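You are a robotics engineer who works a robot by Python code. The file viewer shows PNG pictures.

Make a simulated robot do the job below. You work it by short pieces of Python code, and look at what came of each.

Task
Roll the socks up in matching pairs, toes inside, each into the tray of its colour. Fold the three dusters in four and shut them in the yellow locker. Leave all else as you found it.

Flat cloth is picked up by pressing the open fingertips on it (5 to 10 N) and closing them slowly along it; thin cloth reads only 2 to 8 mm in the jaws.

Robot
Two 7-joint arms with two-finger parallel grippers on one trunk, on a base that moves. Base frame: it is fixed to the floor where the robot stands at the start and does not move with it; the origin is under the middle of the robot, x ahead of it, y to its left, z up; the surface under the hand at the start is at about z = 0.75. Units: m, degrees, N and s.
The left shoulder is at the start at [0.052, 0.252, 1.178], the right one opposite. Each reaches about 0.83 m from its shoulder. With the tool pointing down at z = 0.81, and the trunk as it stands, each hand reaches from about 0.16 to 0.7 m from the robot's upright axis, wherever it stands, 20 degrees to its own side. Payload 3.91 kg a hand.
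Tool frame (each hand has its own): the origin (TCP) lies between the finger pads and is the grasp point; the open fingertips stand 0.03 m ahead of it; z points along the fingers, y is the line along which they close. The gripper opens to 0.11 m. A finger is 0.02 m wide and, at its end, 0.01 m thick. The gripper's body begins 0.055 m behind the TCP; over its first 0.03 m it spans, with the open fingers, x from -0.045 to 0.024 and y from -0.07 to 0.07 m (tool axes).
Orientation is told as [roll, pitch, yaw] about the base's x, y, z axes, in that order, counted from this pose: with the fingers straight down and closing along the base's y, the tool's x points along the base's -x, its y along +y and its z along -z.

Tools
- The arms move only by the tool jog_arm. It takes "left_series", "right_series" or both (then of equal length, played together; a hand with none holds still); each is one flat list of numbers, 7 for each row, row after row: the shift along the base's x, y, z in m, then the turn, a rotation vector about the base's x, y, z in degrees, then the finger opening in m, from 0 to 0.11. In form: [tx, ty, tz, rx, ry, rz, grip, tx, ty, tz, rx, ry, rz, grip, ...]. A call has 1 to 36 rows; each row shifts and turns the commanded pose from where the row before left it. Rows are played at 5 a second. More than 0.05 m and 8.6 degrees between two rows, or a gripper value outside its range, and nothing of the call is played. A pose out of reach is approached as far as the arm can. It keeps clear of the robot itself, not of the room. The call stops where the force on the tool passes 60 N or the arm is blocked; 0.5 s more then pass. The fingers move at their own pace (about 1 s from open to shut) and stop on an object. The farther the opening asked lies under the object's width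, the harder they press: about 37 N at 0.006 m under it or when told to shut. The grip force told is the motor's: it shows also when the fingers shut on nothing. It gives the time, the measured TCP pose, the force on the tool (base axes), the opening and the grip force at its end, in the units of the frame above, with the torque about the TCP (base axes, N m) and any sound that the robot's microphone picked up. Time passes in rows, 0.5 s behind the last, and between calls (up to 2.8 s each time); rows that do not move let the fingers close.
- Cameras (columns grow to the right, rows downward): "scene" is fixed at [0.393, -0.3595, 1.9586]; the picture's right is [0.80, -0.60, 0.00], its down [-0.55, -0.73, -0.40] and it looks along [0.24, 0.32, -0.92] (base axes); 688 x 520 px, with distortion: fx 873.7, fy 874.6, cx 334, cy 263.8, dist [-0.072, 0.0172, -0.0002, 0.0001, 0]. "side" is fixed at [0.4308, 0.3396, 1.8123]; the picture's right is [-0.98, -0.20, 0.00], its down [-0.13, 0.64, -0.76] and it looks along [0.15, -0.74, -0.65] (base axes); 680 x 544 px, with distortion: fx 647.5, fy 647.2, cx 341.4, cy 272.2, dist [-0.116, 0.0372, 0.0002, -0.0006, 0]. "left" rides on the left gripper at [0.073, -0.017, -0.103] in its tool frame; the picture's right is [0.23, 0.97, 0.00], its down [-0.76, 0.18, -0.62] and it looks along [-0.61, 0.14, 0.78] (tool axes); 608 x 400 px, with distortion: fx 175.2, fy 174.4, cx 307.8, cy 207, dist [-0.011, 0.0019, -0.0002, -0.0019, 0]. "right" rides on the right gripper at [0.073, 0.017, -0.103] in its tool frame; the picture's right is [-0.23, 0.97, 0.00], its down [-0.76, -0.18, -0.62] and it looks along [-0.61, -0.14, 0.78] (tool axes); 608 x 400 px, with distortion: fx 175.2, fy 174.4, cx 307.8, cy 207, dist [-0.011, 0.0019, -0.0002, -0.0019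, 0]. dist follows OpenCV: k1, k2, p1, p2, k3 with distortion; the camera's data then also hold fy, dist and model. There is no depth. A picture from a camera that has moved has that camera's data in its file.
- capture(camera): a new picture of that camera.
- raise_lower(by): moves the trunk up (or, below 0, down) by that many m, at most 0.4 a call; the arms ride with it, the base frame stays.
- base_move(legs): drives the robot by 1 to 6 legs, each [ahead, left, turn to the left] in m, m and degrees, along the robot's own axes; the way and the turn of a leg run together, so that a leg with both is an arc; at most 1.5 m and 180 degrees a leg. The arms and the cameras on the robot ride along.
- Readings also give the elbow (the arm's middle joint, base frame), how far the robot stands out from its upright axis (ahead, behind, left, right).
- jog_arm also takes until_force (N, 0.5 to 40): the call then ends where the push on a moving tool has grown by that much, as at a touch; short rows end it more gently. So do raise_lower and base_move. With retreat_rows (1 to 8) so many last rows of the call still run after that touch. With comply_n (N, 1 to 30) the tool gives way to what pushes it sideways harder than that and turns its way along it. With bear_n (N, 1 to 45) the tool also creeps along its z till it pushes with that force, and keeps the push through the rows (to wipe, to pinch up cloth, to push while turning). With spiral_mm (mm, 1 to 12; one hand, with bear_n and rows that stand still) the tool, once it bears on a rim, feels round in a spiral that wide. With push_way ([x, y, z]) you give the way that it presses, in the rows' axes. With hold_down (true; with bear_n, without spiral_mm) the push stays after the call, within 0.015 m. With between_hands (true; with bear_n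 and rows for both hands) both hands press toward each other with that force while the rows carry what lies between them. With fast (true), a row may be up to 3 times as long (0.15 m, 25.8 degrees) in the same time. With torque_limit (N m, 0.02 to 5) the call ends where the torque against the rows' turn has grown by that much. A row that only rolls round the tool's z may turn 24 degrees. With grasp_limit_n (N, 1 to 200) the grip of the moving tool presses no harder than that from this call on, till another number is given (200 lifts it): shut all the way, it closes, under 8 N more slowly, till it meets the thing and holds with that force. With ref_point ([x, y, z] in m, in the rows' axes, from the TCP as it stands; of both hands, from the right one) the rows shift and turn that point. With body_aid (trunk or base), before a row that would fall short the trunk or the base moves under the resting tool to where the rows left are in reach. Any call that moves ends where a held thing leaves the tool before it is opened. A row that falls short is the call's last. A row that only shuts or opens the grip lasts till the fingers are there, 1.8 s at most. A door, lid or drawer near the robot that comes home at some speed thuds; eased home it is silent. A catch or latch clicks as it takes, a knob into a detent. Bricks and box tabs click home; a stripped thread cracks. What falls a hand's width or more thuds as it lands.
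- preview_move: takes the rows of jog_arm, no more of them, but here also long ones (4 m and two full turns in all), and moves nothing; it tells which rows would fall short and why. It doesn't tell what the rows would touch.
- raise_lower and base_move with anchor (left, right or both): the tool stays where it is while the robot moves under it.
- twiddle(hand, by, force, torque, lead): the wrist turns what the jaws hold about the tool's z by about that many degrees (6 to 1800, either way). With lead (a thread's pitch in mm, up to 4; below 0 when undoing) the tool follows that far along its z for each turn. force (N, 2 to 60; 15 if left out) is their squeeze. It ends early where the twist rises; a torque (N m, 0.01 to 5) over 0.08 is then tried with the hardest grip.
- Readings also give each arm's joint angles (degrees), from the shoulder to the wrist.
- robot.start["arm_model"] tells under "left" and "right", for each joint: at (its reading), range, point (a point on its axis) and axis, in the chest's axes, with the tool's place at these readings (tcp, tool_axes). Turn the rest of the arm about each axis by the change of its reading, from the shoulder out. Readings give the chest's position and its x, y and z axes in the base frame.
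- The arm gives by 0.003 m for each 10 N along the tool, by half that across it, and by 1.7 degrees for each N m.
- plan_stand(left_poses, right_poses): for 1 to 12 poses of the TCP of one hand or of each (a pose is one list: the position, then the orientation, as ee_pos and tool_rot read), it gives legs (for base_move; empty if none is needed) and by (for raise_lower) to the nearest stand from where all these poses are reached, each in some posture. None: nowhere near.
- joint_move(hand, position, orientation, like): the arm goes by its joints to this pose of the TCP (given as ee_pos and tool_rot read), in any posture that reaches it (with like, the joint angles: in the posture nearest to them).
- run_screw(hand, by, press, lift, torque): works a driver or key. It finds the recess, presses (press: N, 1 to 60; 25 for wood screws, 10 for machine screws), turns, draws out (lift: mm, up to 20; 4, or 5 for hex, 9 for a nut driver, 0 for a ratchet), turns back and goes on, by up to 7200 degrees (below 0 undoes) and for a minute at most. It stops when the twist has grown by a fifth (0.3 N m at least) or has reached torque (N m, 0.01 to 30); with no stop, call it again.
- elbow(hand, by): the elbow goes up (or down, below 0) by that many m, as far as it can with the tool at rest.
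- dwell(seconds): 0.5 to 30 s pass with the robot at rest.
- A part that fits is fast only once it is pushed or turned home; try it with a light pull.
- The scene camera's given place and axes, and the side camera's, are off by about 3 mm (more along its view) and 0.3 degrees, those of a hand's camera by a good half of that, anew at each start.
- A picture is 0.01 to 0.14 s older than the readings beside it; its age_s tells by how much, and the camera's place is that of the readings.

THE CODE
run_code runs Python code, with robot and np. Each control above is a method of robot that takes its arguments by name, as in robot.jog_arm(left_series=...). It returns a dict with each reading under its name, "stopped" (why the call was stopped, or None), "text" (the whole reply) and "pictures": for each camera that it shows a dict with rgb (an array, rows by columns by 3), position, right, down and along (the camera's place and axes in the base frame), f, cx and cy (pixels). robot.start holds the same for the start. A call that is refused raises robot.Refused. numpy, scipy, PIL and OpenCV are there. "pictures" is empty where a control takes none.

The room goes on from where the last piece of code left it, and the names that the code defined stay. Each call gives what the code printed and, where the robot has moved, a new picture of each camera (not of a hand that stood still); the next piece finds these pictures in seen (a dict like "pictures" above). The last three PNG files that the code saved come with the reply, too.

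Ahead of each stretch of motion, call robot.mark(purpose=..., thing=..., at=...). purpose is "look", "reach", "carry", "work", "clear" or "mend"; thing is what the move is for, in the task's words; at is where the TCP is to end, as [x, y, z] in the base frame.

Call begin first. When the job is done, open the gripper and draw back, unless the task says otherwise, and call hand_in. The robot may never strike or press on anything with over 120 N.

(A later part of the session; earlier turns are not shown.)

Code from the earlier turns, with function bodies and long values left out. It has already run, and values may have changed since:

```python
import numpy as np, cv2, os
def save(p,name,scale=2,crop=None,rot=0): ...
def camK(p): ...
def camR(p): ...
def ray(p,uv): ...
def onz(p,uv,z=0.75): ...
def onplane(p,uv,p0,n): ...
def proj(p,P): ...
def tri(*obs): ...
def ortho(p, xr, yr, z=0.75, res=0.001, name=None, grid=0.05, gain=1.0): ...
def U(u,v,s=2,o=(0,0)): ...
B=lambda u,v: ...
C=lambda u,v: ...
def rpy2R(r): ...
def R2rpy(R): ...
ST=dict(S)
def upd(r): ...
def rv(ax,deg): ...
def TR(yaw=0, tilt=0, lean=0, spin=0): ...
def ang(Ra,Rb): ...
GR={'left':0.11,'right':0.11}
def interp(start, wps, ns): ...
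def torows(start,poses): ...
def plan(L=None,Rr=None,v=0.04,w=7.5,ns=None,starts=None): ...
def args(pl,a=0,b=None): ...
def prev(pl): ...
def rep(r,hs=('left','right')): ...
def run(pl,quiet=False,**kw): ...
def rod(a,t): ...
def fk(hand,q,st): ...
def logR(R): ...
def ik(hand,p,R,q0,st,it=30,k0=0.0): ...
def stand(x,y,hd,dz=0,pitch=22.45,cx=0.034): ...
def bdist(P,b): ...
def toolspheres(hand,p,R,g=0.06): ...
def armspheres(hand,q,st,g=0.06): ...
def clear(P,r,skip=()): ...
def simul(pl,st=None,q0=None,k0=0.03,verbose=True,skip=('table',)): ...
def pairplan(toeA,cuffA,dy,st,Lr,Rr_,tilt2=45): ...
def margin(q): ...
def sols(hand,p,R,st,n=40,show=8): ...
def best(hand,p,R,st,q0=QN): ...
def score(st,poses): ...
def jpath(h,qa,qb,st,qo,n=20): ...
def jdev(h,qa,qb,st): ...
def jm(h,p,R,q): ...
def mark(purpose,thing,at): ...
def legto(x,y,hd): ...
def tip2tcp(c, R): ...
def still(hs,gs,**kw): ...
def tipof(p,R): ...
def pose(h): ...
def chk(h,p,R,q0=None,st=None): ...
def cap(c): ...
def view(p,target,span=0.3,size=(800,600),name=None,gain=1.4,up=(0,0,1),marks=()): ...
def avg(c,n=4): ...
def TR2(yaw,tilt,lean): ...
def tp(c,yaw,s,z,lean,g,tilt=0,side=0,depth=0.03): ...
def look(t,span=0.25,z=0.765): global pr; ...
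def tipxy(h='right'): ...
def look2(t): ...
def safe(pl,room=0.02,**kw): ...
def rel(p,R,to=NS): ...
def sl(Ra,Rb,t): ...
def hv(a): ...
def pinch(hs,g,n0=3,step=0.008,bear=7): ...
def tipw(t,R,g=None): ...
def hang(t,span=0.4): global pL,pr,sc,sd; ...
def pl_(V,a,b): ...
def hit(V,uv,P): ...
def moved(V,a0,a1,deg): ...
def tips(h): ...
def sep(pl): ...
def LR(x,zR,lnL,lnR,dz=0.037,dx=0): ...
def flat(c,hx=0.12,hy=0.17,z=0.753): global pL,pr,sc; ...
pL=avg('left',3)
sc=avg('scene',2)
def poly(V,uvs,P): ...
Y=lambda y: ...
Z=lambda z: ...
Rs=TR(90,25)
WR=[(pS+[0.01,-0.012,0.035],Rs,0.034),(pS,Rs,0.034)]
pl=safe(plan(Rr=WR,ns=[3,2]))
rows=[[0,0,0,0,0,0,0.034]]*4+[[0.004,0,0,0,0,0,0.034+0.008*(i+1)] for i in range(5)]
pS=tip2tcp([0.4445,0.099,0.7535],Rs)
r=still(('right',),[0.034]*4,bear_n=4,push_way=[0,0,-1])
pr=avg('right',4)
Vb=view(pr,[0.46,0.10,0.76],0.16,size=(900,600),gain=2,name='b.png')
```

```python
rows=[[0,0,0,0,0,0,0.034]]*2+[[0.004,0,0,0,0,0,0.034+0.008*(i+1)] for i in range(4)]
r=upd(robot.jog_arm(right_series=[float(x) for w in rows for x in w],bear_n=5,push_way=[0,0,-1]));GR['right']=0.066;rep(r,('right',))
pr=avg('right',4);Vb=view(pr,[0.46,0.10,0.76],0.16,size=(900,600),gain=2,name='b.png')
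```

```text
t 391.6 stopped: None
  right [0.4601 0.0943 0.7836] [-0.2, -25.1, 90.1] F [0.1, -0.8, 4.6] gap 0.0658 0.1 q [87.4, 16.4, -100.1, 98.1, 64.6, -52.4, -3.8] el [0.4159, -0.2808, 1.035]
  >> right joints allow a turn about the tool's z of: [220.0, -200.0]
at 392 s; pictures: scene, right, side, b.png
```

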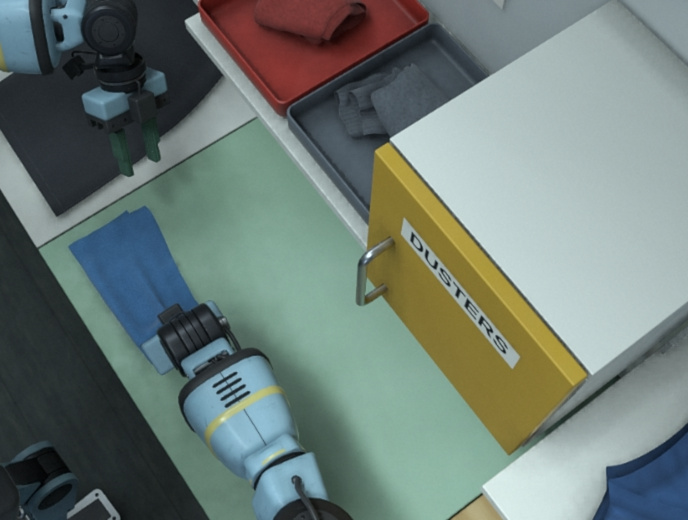

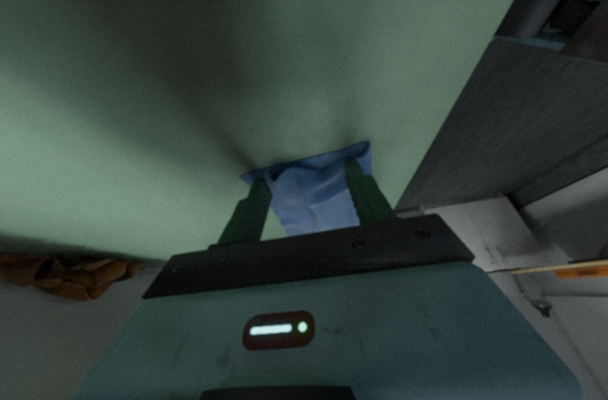

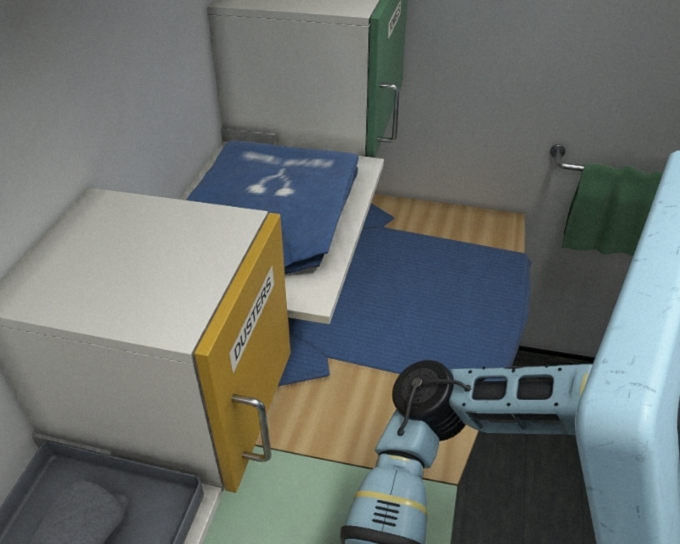

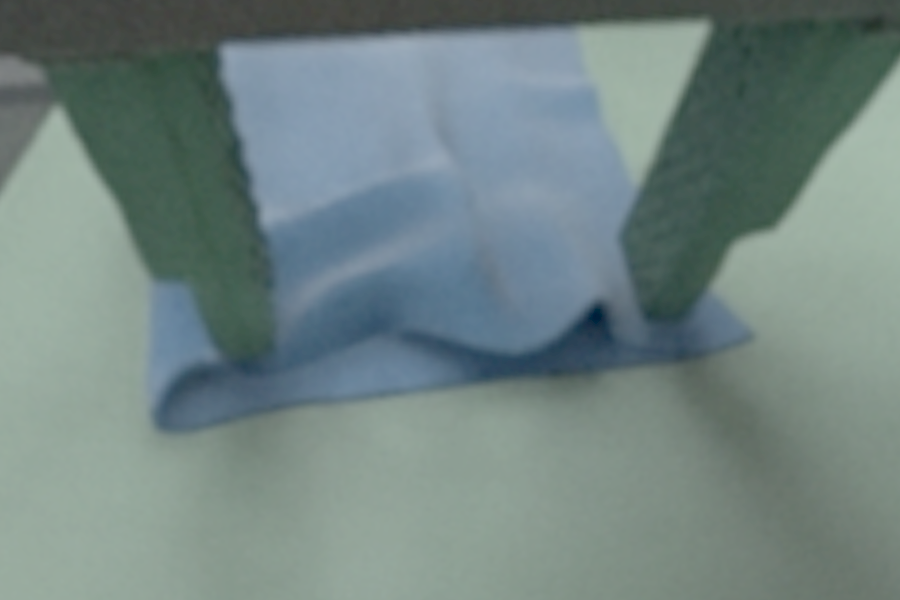

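```python
rows=[[0.004,0,0,0,0,0,0.074]]
r=upd(robot.jog_arm(right_series=[float(x) for w in rows for x in w],bear_n=5,push_way=[0,0,-1]));GR['right']=0.074;rep(r,('right',))
p,R=pose('right');l0,L0=pose('left')
WR=[(p+[0,0,0.02],R,0.074),(np.array([0.47,-0.10,0.90]),TR(65,45),0.045)]
WL=[(l0+[0.002,-0.003,0.0],sl(L0,TR(-5,38),0.12),0.045),(np.array([0.66,0.25,0.86]),TR(-5,38),0.06)]
pl=plan(L=WL,Rr=WR,w=8.3);print(pl['ns']);simul(pl)
```

```text
t 392.4 stopped: None
  right [0.4648 0.0948 0.7834] [-0.2, -25.2, 90.1] F [-0.2, -0.8, 6.1] gap 0.0734 0.0 q [87.4, 16.2, -99.9, 97.1, 65.5, -52.1, -5.0] el [0.417, -0.281, 1.036]
  >> right joints allow a turn about the tool's z of: [220.0, -200.0]
[2, 9]
1 left [ 83.  56. -69.  90. 101. -79. -39.] el [0.31 0.55 1.09]
1 right [ 87.  17. -97.  99.  66. -56.  -5.] el [ 0.42 -0.28  1.04]
10 left [ 73.  41. -66. 101.  31. -67.  53.] el [0.34 0.49 1.02]
10 right [ 76.  61. -78. 130.  60. -40.   4.] el [ 0.27 -0.49  1.07]
{'left err': (np.float64(0.0), 10), 'left room': (0.031, 'lshelf', 0), 'left table': (0.13, 10), 'right err': (np.float64(0.0), 10), 'right room': (0.117, 'rshelf', 1), 'right table': (0.085, 0), 'arms': (0.197, 1)}
at 392 s; pictures: scene, right, side
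```

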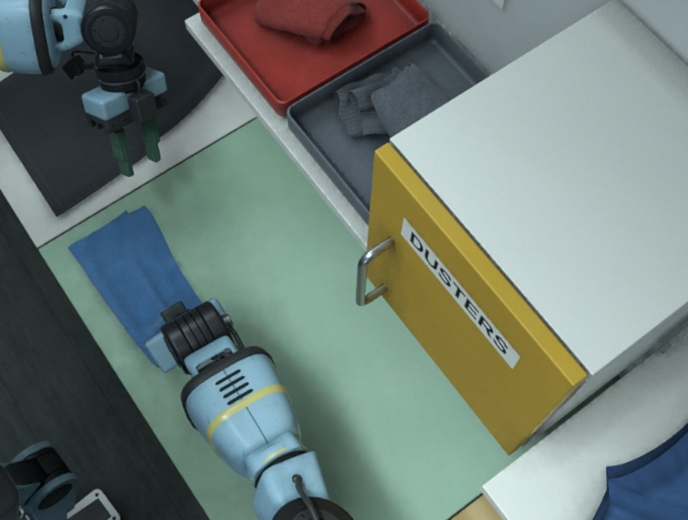

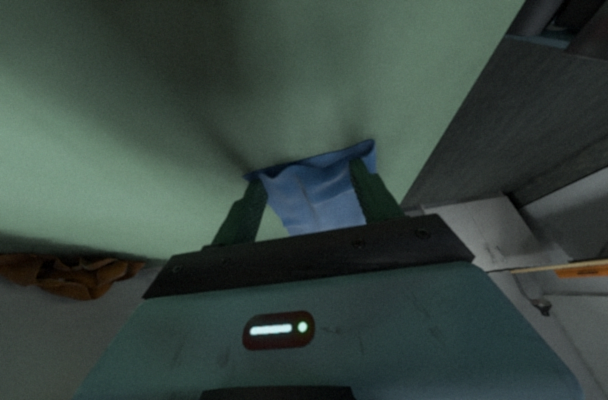

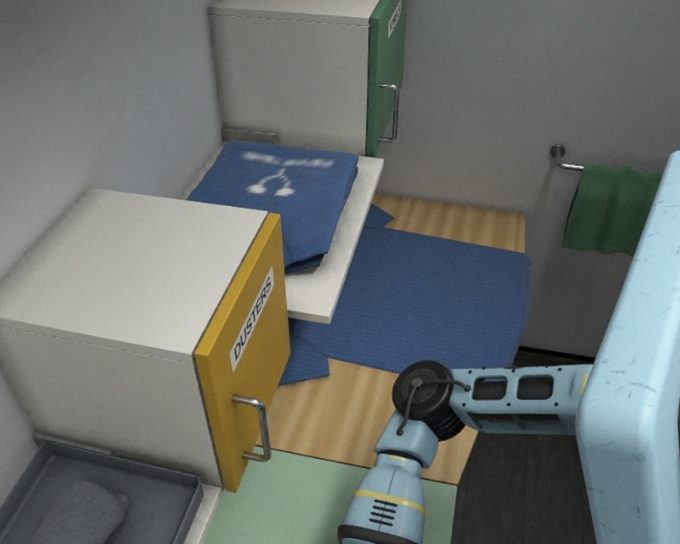

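```python
WL=[(l0+[0.002,-0.003,0.0],sl(L0,TR(-5,38),0.12),0.045),(np.array([0.70,0.245,0.865]),TR(-5,36),0.07)]
pl=safe(plan(L=WL,Rr=WR,w=8.3))
mark('reach','orange duster',WL[-1][0])
run(pl)
pL=avg('left',4);sc=avg('scene',2);pr=avg('right',3)
Vo1=view(pL,[0.87,0.22,0.775],0.24,size=(900,600),gain=2.4,name='a.png')
ortho(sc,(0.34,0.58),(0.03,0.37),z=0.757,res=0.0004,grid=0.02,gain=1.4,name='c.png')
Vo0=view(pr,[0.87,0.22,0.775],0.24,size=(900,600),gain=2.4,name='b.png')
```

```text
{'left err': (np.float64(0.0), 10), 'left room': (0.019, 'shelf', 10), 'left table': (0.139, 10), 'right err': (np.float64(0.0), 10), 'right room': (0.117, 'rshelf', 1), 'right table': (0.085, 0), 'arms': (0.197, 1)}
1 left [ 83.  56. -69.  90. 101. -79. -39.] el [0.31 0.55 1.09]
1 right [ 87.  17. -97.  99.  66. -56.  -5.] el [ 0.42 -0.28  1.04]
10 left [ 78.  36. -66.  90.  37. -65.  48.] el [0.36 0.46 1.03]
10 right [ 76.  61. -78. 130.  60. -40.   4.] el [ 0.27 -0.49  1.07]
{'left err': (np.float64(0.0), 10), 'left room': (0.019, 'shelf', 10), 'left table': (0.139, 10), 'right err': (np.float64(0.0), 10), 'right room': (0.117, 'rshelf', 1), 'right table': (0.085, 0), 'arms': (0.197, 1)}
Traceback (most recent call last):
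  File "code141", line 2, in <module>
    pl=safe(plan(L=WL,Rr=WR,w=8.3))
  File "code83", line 8, in safe
    if not ok: simul(pl,**kw);raise RuntimeError('plan not safe')
                              ^^^^^^^^^^^^^^^^^^^^^^^^^^^^^^^^^^^
RuntimeError: plan not safe
at 392 s; pictures: none, as the robot has not moved
```

```python
WL=[(l0+[0.002,-0.003,-0.004],sl(L0,TR(-5,38),0.12),0.045),(np.array([0.71,0.245,0.85]),TR(-5,39),0.07)]
pl=safe(plan(L=WL,Rr=WR,w=8.3))
mark('reach','orange duster',WL[-1][0])
run(pl)
pL=avg('left',4);sc=avg('scene',2);pr=avg('right',3)
Vo1=view(pL,[0.87,0.22,0.775],0.24,size=(900,600),gain=2.4,name='a.png')
ortho(sc,(0.34,0.58),(0.03,0.37),z=0.757,res=0.0004,grid=0.02,gain=1.4,name='c.png')
Vo0=view(pr,[0.87,0.22,0.775],0.24,size=(900,600),gain=2.4,name='b.png')
```

```text
{'left err': (np.float64(0.0), 10), 'left room': (0.031, 'lshelf', 0), 'left table': (0.118, 10), 'right err': (np.float64(0.0), 10), 'right room': (0.117, 'rshelf', 1), 'right table': (0.085, 0), 'arms': (0.197, 1)}
t 395.1 stopped: None
  left [0.7102 0.245  0.8493] [0.0, -38.9, -4.6] F [-1.2, -3.2, 1.1] gap 0.07 0.1 q [79.2, 36.3, -72.1, 87.1, 34.1, -59.1, 52.4] el [0.3648, 0.4619, 1.0319]
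  right [ 0.4701 -0.1008  0.9009] [-0.2, -44.8, 65.0] F [1.9, -0.6, 1.7] gap 0.0448 0.0 q [85.6, 62.0, -89.7, 130.1, 58.8, -36.1, 8.9] el [0.285, -0.4962, 1.0981]
  >> left joints allow a turn about the tool's z of: [270.0, -180.0]
  >> right joints allow a turn about the tool's z of: [220.0, -250.0]
  wall 3.2
at 395 s; pictures: scene, right, left, side, a.png, c.png, b.png
```

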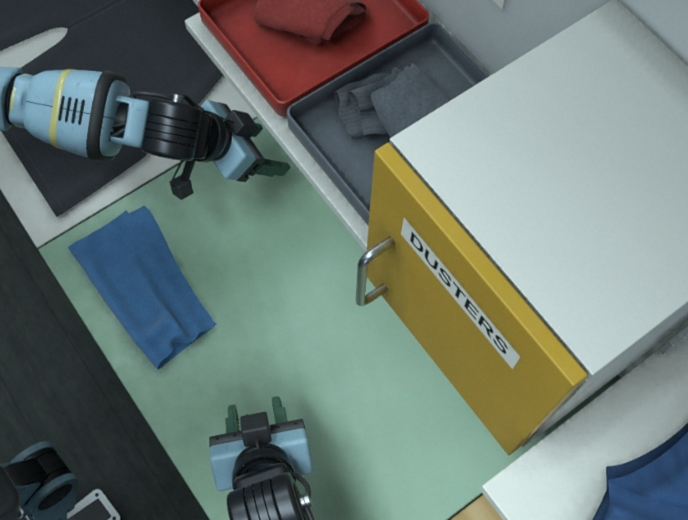

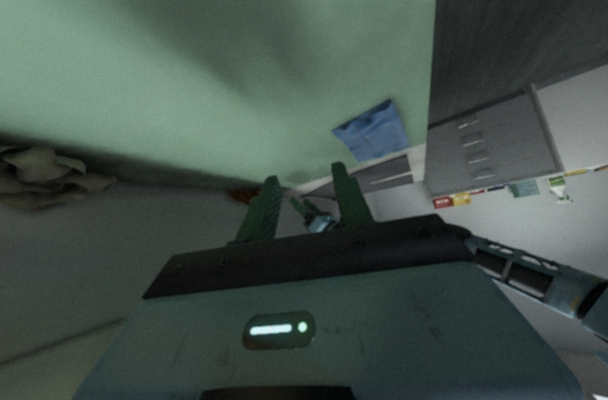

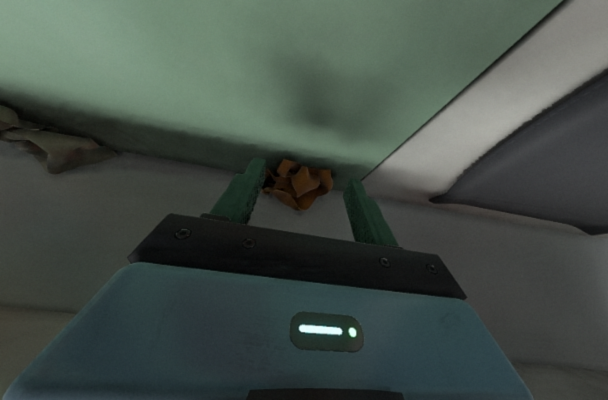

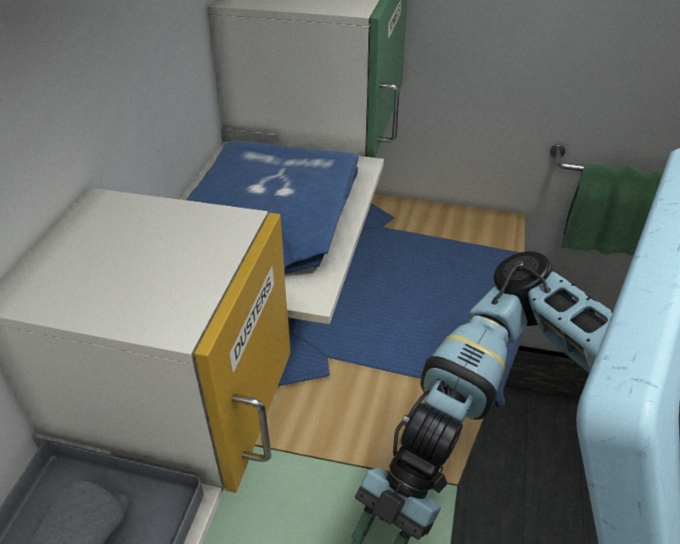

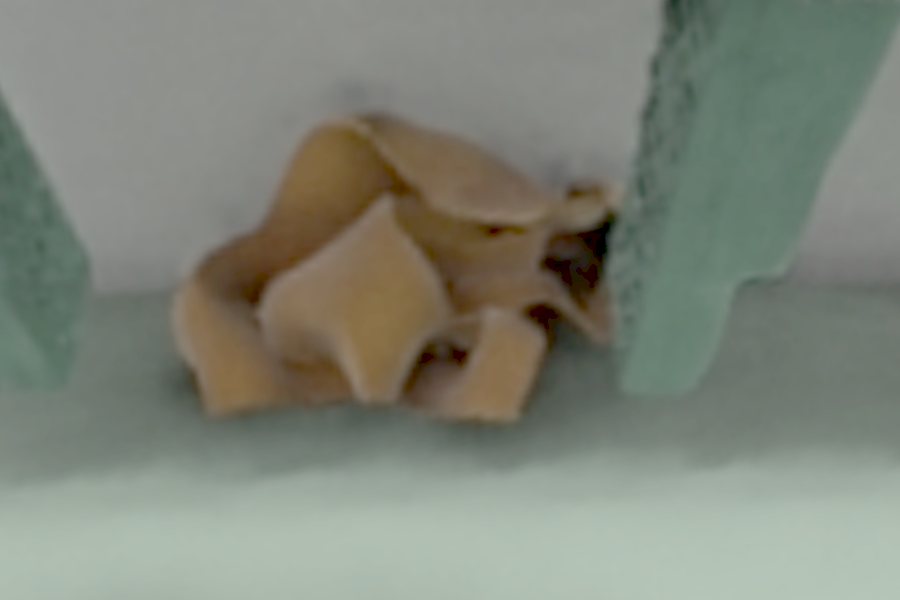

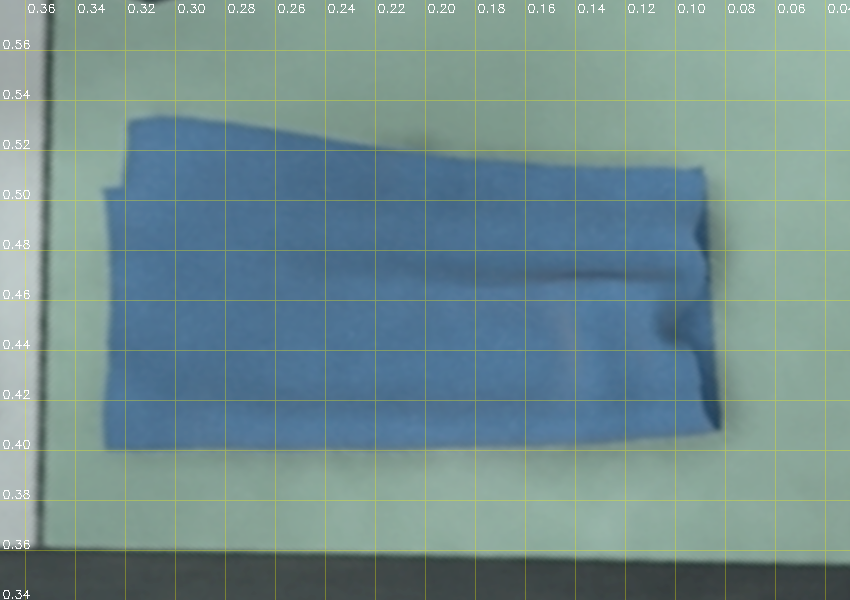

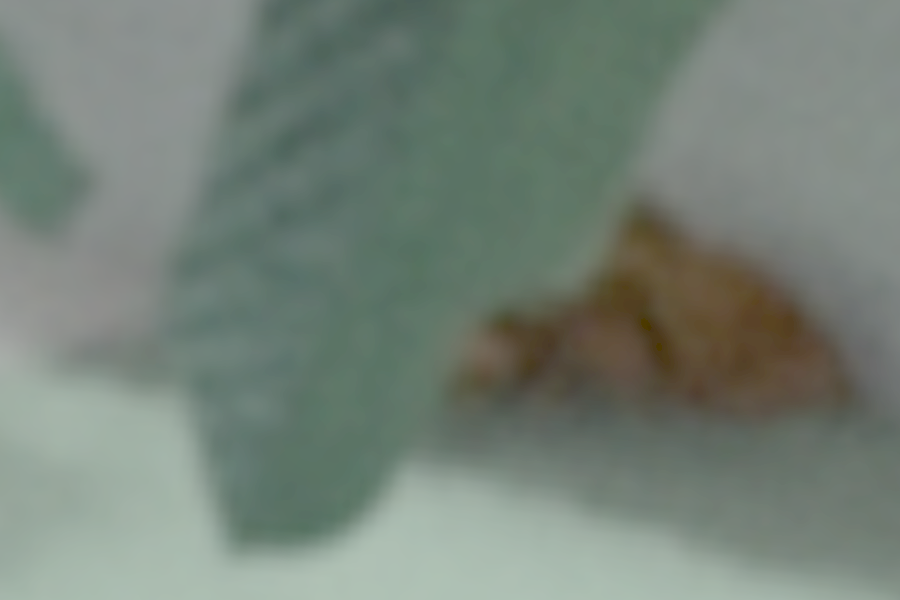

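```python
WL=[(np.array([0.765,0.235,0.812]),TR(-5,44),0.075)]
pl=safe(plan(L=WL,ns=[3]))
st=stand(0.107,0.037,0);chk('left',WL[0][0]+[0.04,0,0],WL[0][1],st=st)
mark('reach','orange duster',WL[-1][0]+[0.04,0,0])
run(pl)
r=upd(robot.base_move(legs=[[0.04,0,0]]));rep(r,('left',));print(ST['robot x, y, heading'])
pL=avg('left',6)
Vo2=view(pL,[0.87,0.22,0.775],0.20,size=(1000,600),gain=2.6,name='a.png')
```

```text
{'left err': (np.float64(0.0), 2), 'left room': (0.029, 'shelf', 0), 'left table': (0.069, 2), 'arms': (0.319, 0)}
left [0.805 0.235 0.812] [ 70.  22. -53.  68.  23. -51.  37.] m 45 e 0.0 el [0.4  0.39 0.98] (0.024, 'shelf')
t 396.2 stopped: None
  left [0.7648 0.235  0.8126] [-0.3, -44.1, -5.0] F [-1.3, -3.4, 0.8] gap 0.0759 0.1 q [78.1, 27.2, -71.7, 68.5, 29.4, -46.1, 49.2] el [0.3829, 0.4151, 1.015]
  >> left joints allow a turn about the tool's z of: [280.0, -190.0]
  wall 1.1
t 397.4 stopped: None
  left [0.8052 0.235  0.8117] [-0.3, -44.0, -5.0] F [-1.2, -3.3, 1.0] gap 0.0759 0.1 q [78.1, 27.2, -71.7, 68.5, 29.4, -46.2, 49.2] el [0.422, 0.4149, 1.014]
[0.1087, 0.0356, -0.3]
at 397 s; pictures: scene, right, left, side, a.png
```

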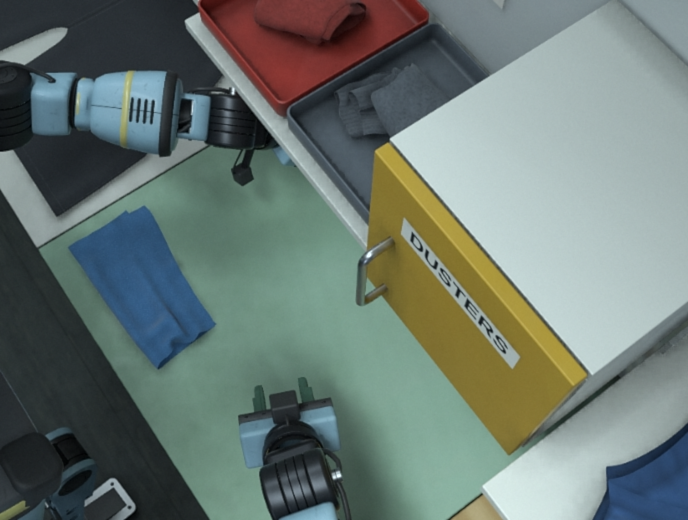

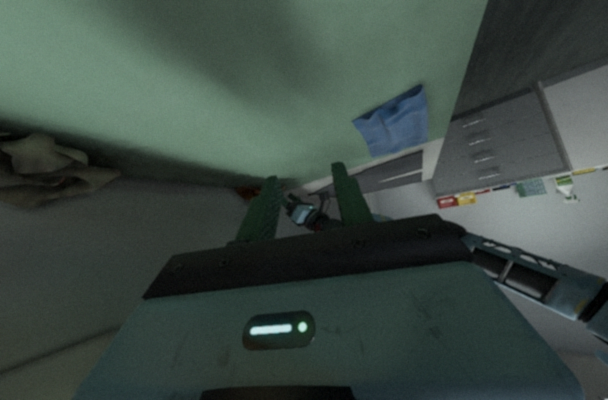

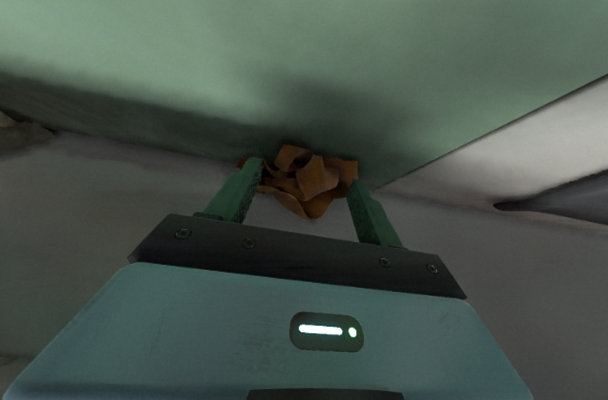

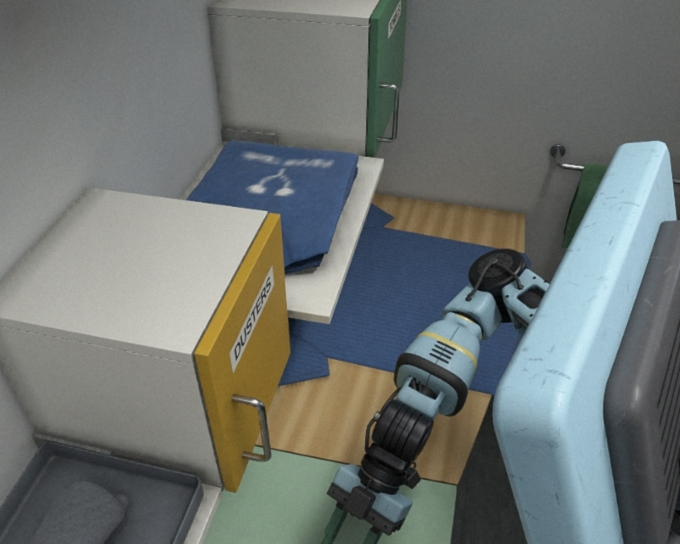

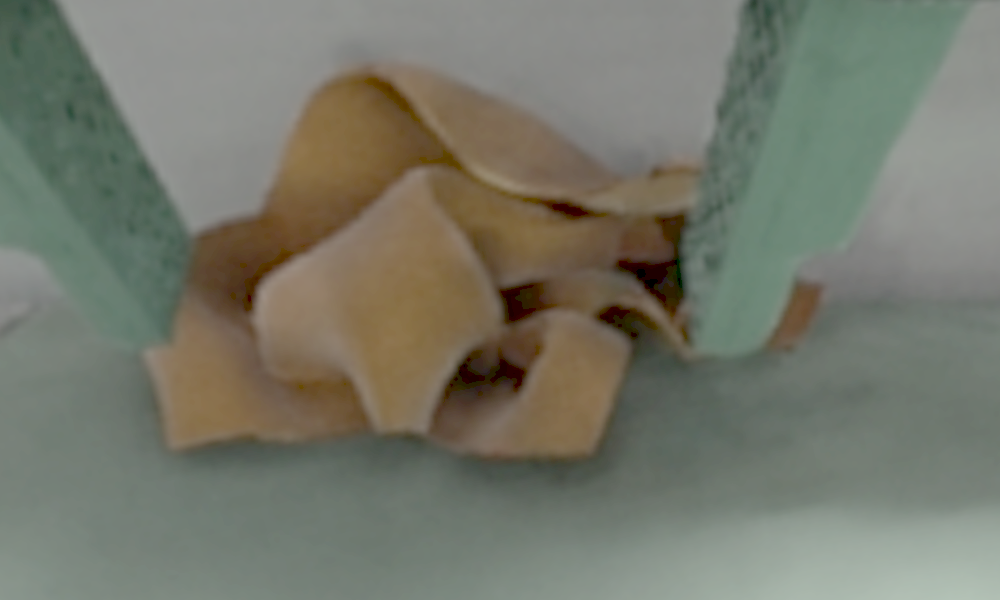

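```python
for a,b in(((388,197),(420,170)),((375,400),(400,432)),((448,315),(502,320)),((262,315),(256,310)),((208,415),(168,447)),((520,420),(595,456))):
    print(tri((Vo1,a),(Vo2,b)))
print(onz(Vo2,(400,432),0.753),onz(Vo2,(168,447),0.752),onz(Vo2,(595,456),0.752),tips('left'))
```

```text
(array([0.892 , 0.2359, 0.7974]), [0.0001, 0.0001])
(array([0.8645, 0.2405, 0.749 ]), [0.0002, 0.0002])
(array([0.8715, 0.22  , 0.7702]), [0.0005, 0.0005])
(array([0.8719, 0.2695, 0.7722]), [0.0011, 0.0011])
(array([0.8526, 0.2832, 0.7521]), [0.0005, 0.0005])
(array([0.8258, 0.2065, 0.7618]), [0.0004, 0.0004])
[0.85625976 0.23996895 0.753     ] [0.85395008 0.28351723 0.752     ] [0.84623592 0.20357003 0.752     ] [0.82594647 0.23302724 0.7901201 ]
at 397 s; pictures: none, as the robot has not moved
```

```python
Ro=TR(-5,46)
WL=[tipw([0.858,0.243,0.786],Ro,0.058),tipw([0.884,0.243,0.770],Ro,0.056),(None,None,0.02),(None,None,0),(None,None,0)]
pl=safe(plan(L=WL,ns=[2,2,3,2,1]));simul(pl)
mark('reach','orange duster',WL[1][0])
run(pl)
pL=avg('left',3);Vo3=view(pL,[0.87,0.24,0.775],0.20,size=(1000,600),gain=2.6,name='a.png')
```

```text
{'left err': (np.float64(0.0), 9), 'left room': (0.016, 'shelf', 0), 'left table': (0.043, 3), 'arms': (0.332, 0)}
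1 left [ 79.  23. -70.  57.  31. -40.  44.] el [0.43 0.39 1.01]
3 left [ 81.  15. -69.  41.  36. -33.  35.] el [0.45 0.35 1.02]
6 left [ 80.  15. -66.  41.  35. -33.  33.] el [0.45 0.35 1.01]
8 left [ 79.  15. -64.  41.  34. -34.  32.] el [0.45 0.35 1.01]
9 left [ 79.  15. -63.  41.  33. -34.  32.] el [0.44 0.35 1.01]
{'left err': (np.float64(0.0), 9), 'left room': (0.016, 'shelf', 0), 'left table': (0.043, 3), 'arms': (0.332, 0)}
Traceback (most recent call last):
  File "code145", line 3, in <module>
    pl=safe(plan(L=WL,ns=[2,2,3,2,1]));simul(pl)
  File "code83", line 8, in safe
    if not ok: simul(pl,**kw);raise RuntimeError('plan not safe')
                              ^^^^^^^^^^^^^^^^^^^^^^^^^^^^^^^^^^^
RuntimeError: plan not safe
at 397 s; pictures: none, as the robot has not moved
```

```python
WL=[tipw([0.852,0.242,0.779],Ro,0.058),tipw([0.884,0.243,0.770],Ro,0.056),(None,None,0.02),(None,None,0),(None,None,0)]
pl=safe(plan(L=WL,ns=[2,2,3,2,1]),room=0.012)
mark('reach','orange duster',WL[1][0])
run(pl)
pL=avg('left',3);Vo3=view(pL,[0.87,0.24,0.775],0.20,size=(1000,600),gain=2.6,name='a.png')
```

```text
{'left err': (np.float64(0.0), 9), 'left room': (0.022, 'shelf', 0), 'left table': (0.043, 3), 'arms': (0.329, 0)}
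t 405.5 stopped: None
  left [0.8615 0.245  0.7925] [0.2, -46.0, -5.1] F [-1.6, -3.3, 1.5] gap 0.007 22.6 q [81.6, 16.0, -71.5, 41.4, 36.9, -32.6, 36.5] el [0.448, 0.3521, 1.0209]
  >> left joints allow a turn about the tool's z of: [250.0, -200.0]
  wall 20.8
at 406 s; pictures: scene, left, side, a.png
```

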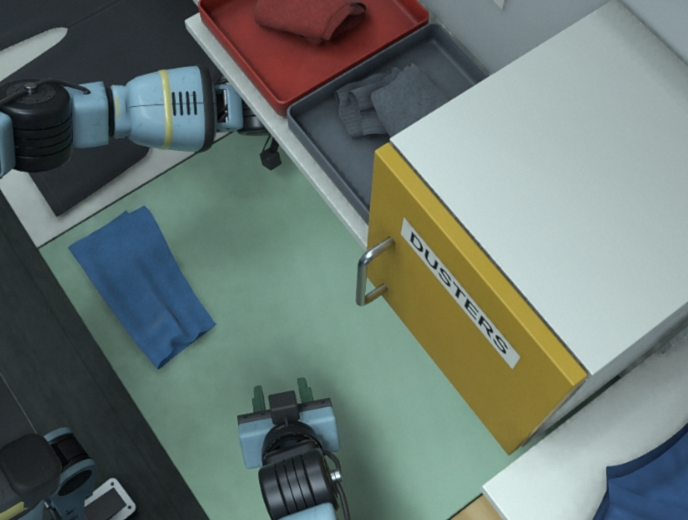

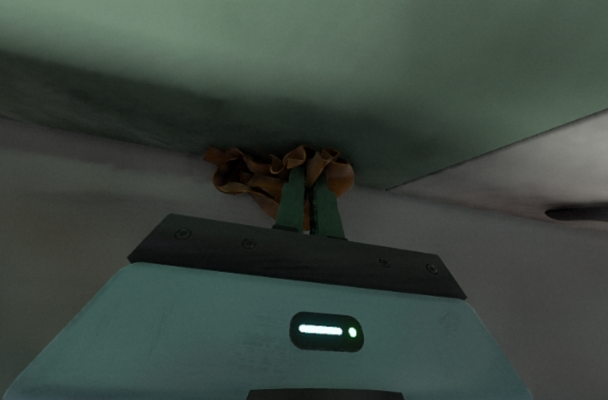

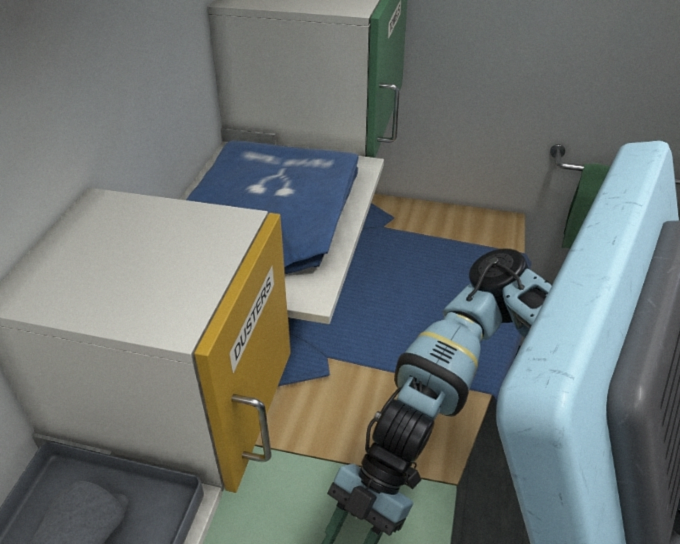

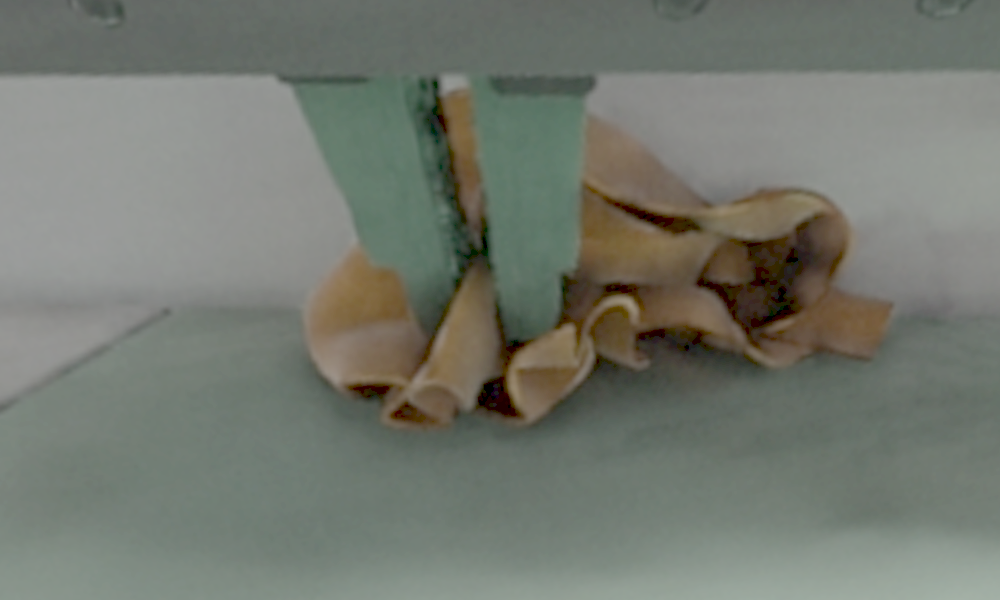

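```python
WL=[tipw([0.78,0.23,0.80],TR(-8,46),0),tipw([0.66,0.19,0.885],TR(-20,45),0),tipw([0.585,0.14,1.0],TR(-42,46),0),tipw([0.54,0.10,1.11],TR(-62,50),0)]
r0,RR0=pose('right');rE=np.array([0.485,-0.075,0.905]);RE=TR(70,80)
WR=[(r0+(rE-r0)*t,sl(RR0,RE,t),0.05) for t in(0.1,0.4,0.7,1)]
pl=safe(plan(L=WL,Rr=WR,v=0.04));print(pl['ns']);simul(pl)
mark('carry','orange duster',WL[-1][0])
run(pl)
VL,VS,VR=hang([0.54,0.10,0.97],0.35)
```

```text
{'left err': (np.float64(0.0), 14), 'left room': (0.027, 'shelf', 0), 'left table': (0.051, 0), 'right err': (np.float64(0.0), 14), 'right room': (0.104, 'locker', 0), 'right table': (0.082, 14), 'arms': (0.232, 8)}
[3, 4, 4, 4]
2 left [ 72.  34. -68.  84.  23. -50.  52.] el [0.39 0.45 1.  ]
2 right [ 81.  63. -87. 130.  59. -33.   7.] el [ 0.32 -0.5   1.09]
6 left [ 70.  46. -65. 118.  29. -65.  50.] el [0.36 0.51 1.02]
6 right [ 74.  65. -84. 129.  59. -20.  -0.] el [ 0.3  -0.5   1.08]
10 left [ 81.  50. -60. 133.  53. -68.  36.] el [0.37 0.53 1.07]
10 right [ 77.  65. -93. 127.  68.  -3. -13.] el [ 0.3  -0.51  1.08]
14 left [ 92.  48. -52. 133.  79. -69.  20.] el [0.4  0.52 1.11]
14 right [  83.   63. -106.  123.   58.   15.   -5.] el [ 0.31 -0.5   1.09]
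{'left err': (np.float64(0.0), 14), 'left room': (0.027, 'shelf', 0), 'left table': (0.051, 0), 'right err': (np.float64(0.0), 14), 'right room': (0.104, 'locker', 0), 'right table': (0.082, 14), 'arms': (0.232, 8)}
t 409.1 stopped: None
  left [0.5297 0.1201 1.129 ] [-0.2, -49.9, -61.7] F [-1.5, -1.4, -0.1] gap 0.0031 8.5 q [99.5, 50.6, -60.4, 133.0, 80.7, -62.7, 21.2] el [0.39, 0.529, 1.1431]
  right [ 0.4843 -0.0751  0.9055] [-1.2, -80.1, 71.3] F [3.1, -1.0, 2.4] gap 0.0507 0.1 q [80.6, 63.2, -103.4, 123.4, 53.5, 14.6, -1.3] el [0.3069, -0.5001, 1.0819]
  >> left joints allow a turn about the tool's z of: [190.0, -150.0]
  >> right joints allow a turn about the tool's z of: [190.0, -290.0]
  wall 13.8
at 409 s; pictures: scene, right, left, side, a.png, c.png, b.png
```

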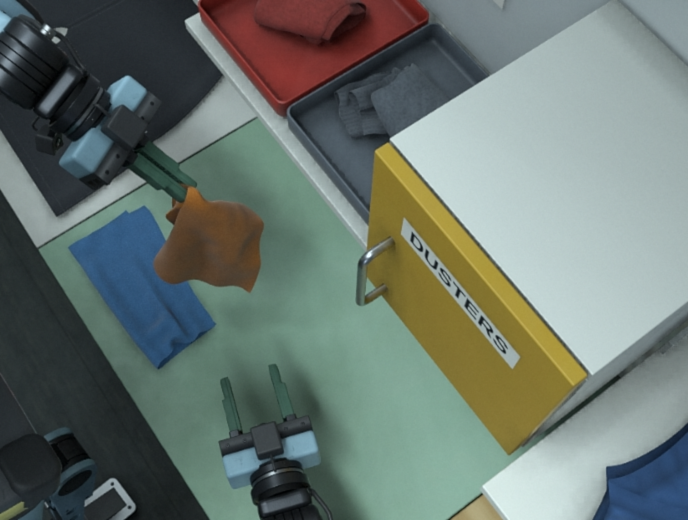

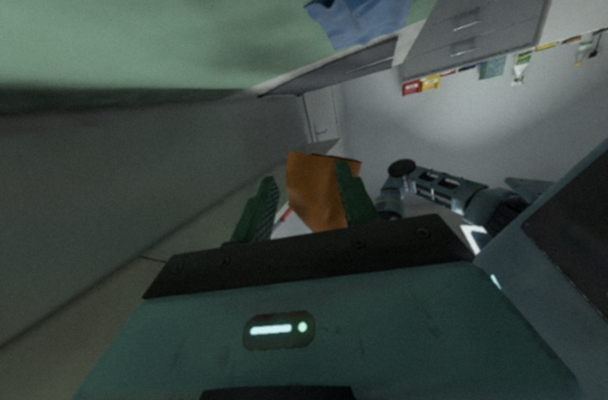

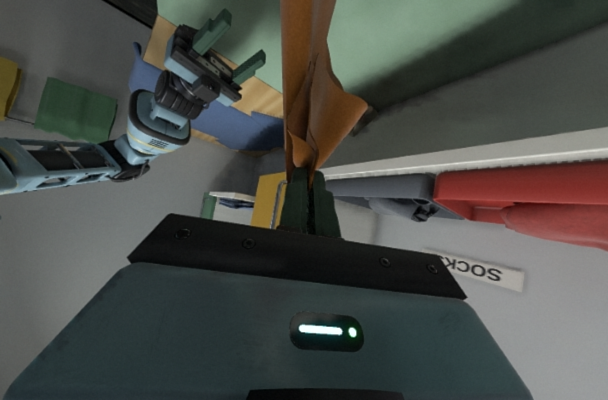

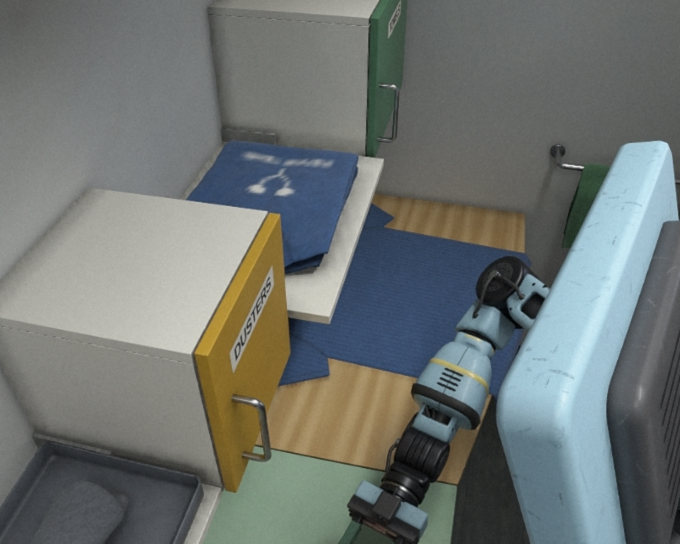

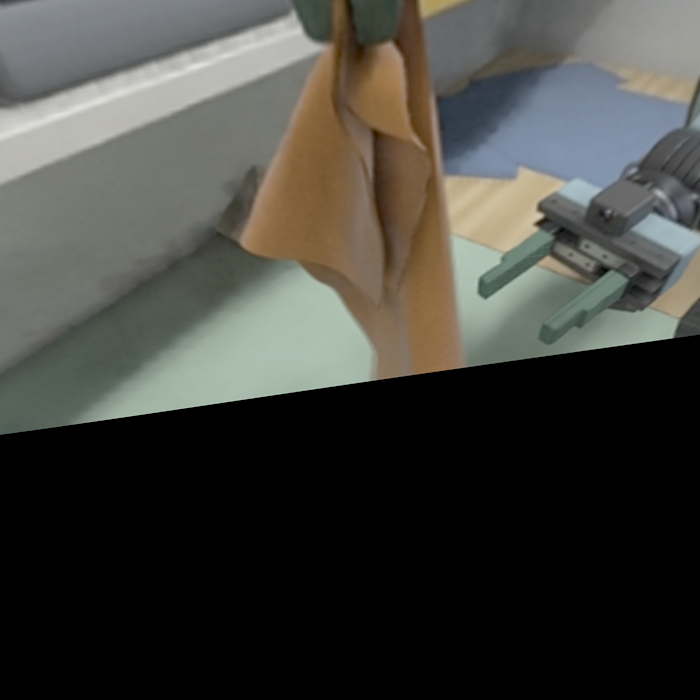

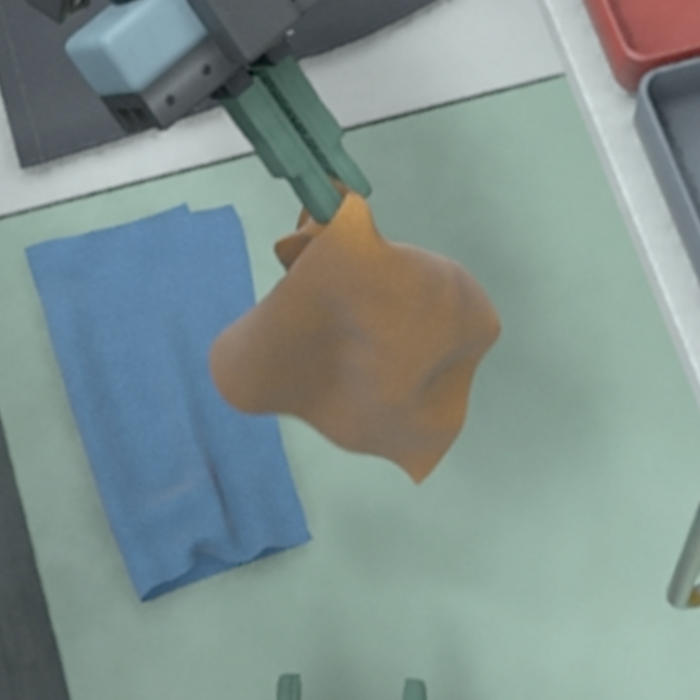

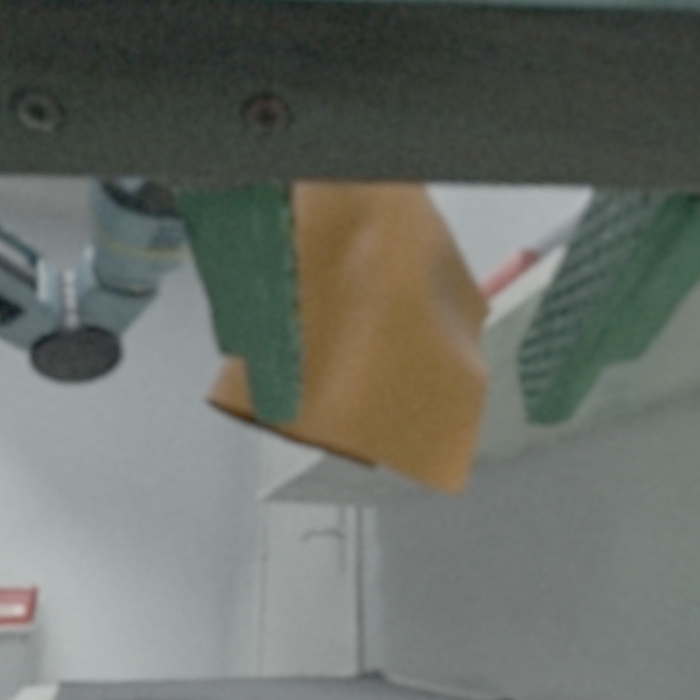

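```python
print('low corner',tri((VR,(462,490)),(VS,(418,483))))
print('left fold',tri((VR,(208,402)),(VS,(215,385))))
print('right bulge',tri((VR,(487,375)),(VS,(468,415))), tri((VR,(487,315)),(VS,(500,330))), tri((VL,(243,245)),(VS,(500,330))))
print('edge pt',tri((VR,(375,463)),(VS,(340,448))))
V5=view(pr,[0.54,0.07,0.92],0.2,size=(900,700),gain=2.4,name='b.png')
V6=view(pL,[0.54,0.10,1.04],0.2,size=(700,700),gain=2.0,name='a.png')
```

```text
low corner (array([0.5643, 0.0489, 0.8944]), [0.0033, 0.0033])
left fold (array([0.4736, 0.1159, 0.9399]), [0.001, 0.001])
right bulge (array([0.5892, 0.0566, 0.9489]), [0.0007, 0.0007]) (array([0.6094, 0.0784, 0.9919]), [0.0011, 0.0011]) (array([0.616 , 0.083 , 0.9895]), [0.0061, 0.0061])
edge pt (array([0.5334, 0.0736, 0.9078]), [0.007, 0.007])
at 409 s; pictures: b.png, a.png
```

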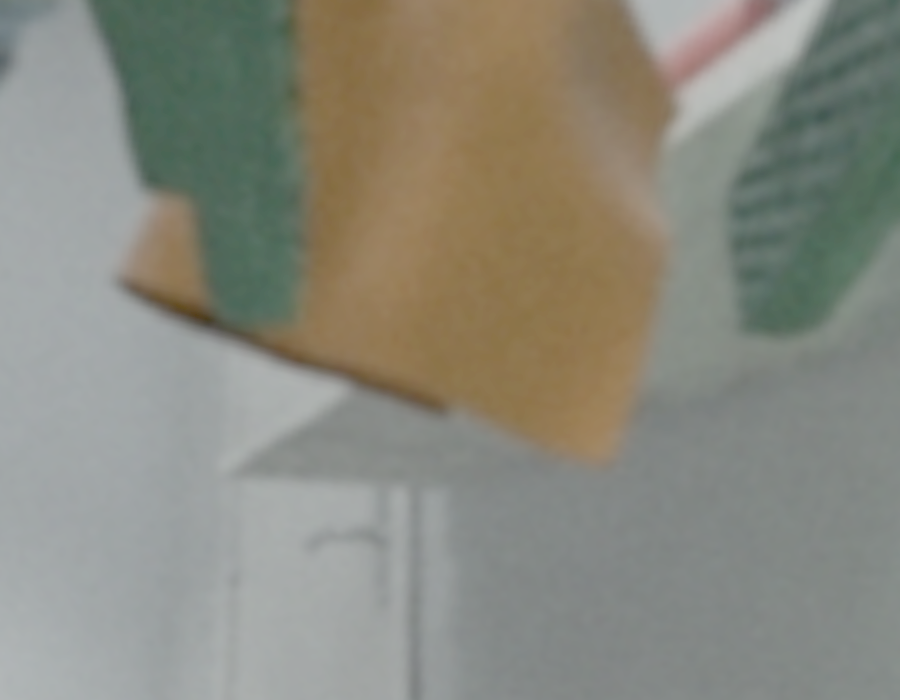

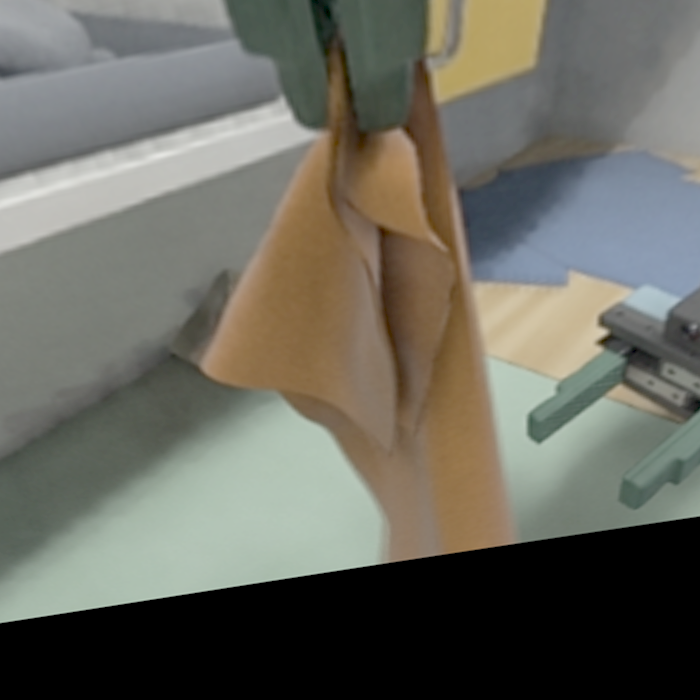

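```python
a0=tips('left');a1=np.array([0.52,0.09,1.14]);dg=-50
Q=rv([0,0,1],dg);ca=Q@(np.array([0.5643,0.0489,0.8944])-a0)+a1;print(ca)
RG=TR(101,98)
WL=[tipw((a0+a1)/2,TR(-87,50),0),tipw(a1,TR(-112,50),0)]
WR=[tipw([0.505,-0.05,0.915],TR(86,89),0.04),tipw(ca+[0,0,0.02]-0.07*RG[:,2],RG,0.036)]
pl=safe(plan(L=WL,Rr=WR,ns=[4,4]));simul(pl)
V5m=moved(V5,a0,a1,dg)
mark('reach','orange duster, lowest corner',WR[-1][0])
run(pl)
VL,VS,VR=hang(ca+[0,0.01,0.02],0.2)
```

```text
[0.49628015 0.03901094 0.92472359]
{'left err': (np.float64(0.0), 7), 'left room': (0.108, 'lshelf', 7), 'left table': (0.312, 6), 'right err': (np.float64(0.0), 7), 'right room': (0.094, 'locker', 7), 'right table': (0.073, 5), 'arms': (0.258, 7)}
3 left [ 97.  47. -55. 120. 106. -67. -16.] el [0.4  0.51 1.13]
3 right [  94.   56. -116.  109.   25.   39.   31.] el [ 0.35 -0.48  1.1 ]
7 left [ 97.  37. -51. 105. 120. -84. -40.] el [0.44 0.47 1.12]
7 right [  90.   47. -109.   95.   15.   58.   44.] el [ 0.39 -0.44  1.08]
{'left err': (np.float64(0.0), 7), 'left room': (0.108, 'lshelf', 7), 'left table': (0.312, 6), 'right err': (np.float64(0.0), 7), 'right room': (0.094, 'locker', 7), 'right table': (0.073, 5), 'arms': (0.258, 7)}
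t 411.5 stopped: None
  left [0.5286 0.1115 1.1592] [0.2, -50.4, -112.5] F [-0.4, 2.0, -0.7] gap 0.0031 7.7 q [98.8, 37.9, -54.2, 105.3, 122.3, -82.5, -42.0] el [0.435, 0.474, 1.133]
  right [ 0.5153 -0.0579  0.9296] [179.3, -81.9, -78.1] F [2.4, -1.8, 2.3] gap 0.0367 0.0 q [100.2, 43.0, -124.0, 94.3, 26.6, 61.9, 34.8] el [0.412, -0.4251, 1.109]
  >> left joints allow a turn about the tool's z of: [140.0, -240.0]
  >> right joints allow a turn about the tool's z of: [150.0, -270.0]
  wall 7.0
at 412 s; pictures: scene, right, left, side, a.png, c.png, b.png
```

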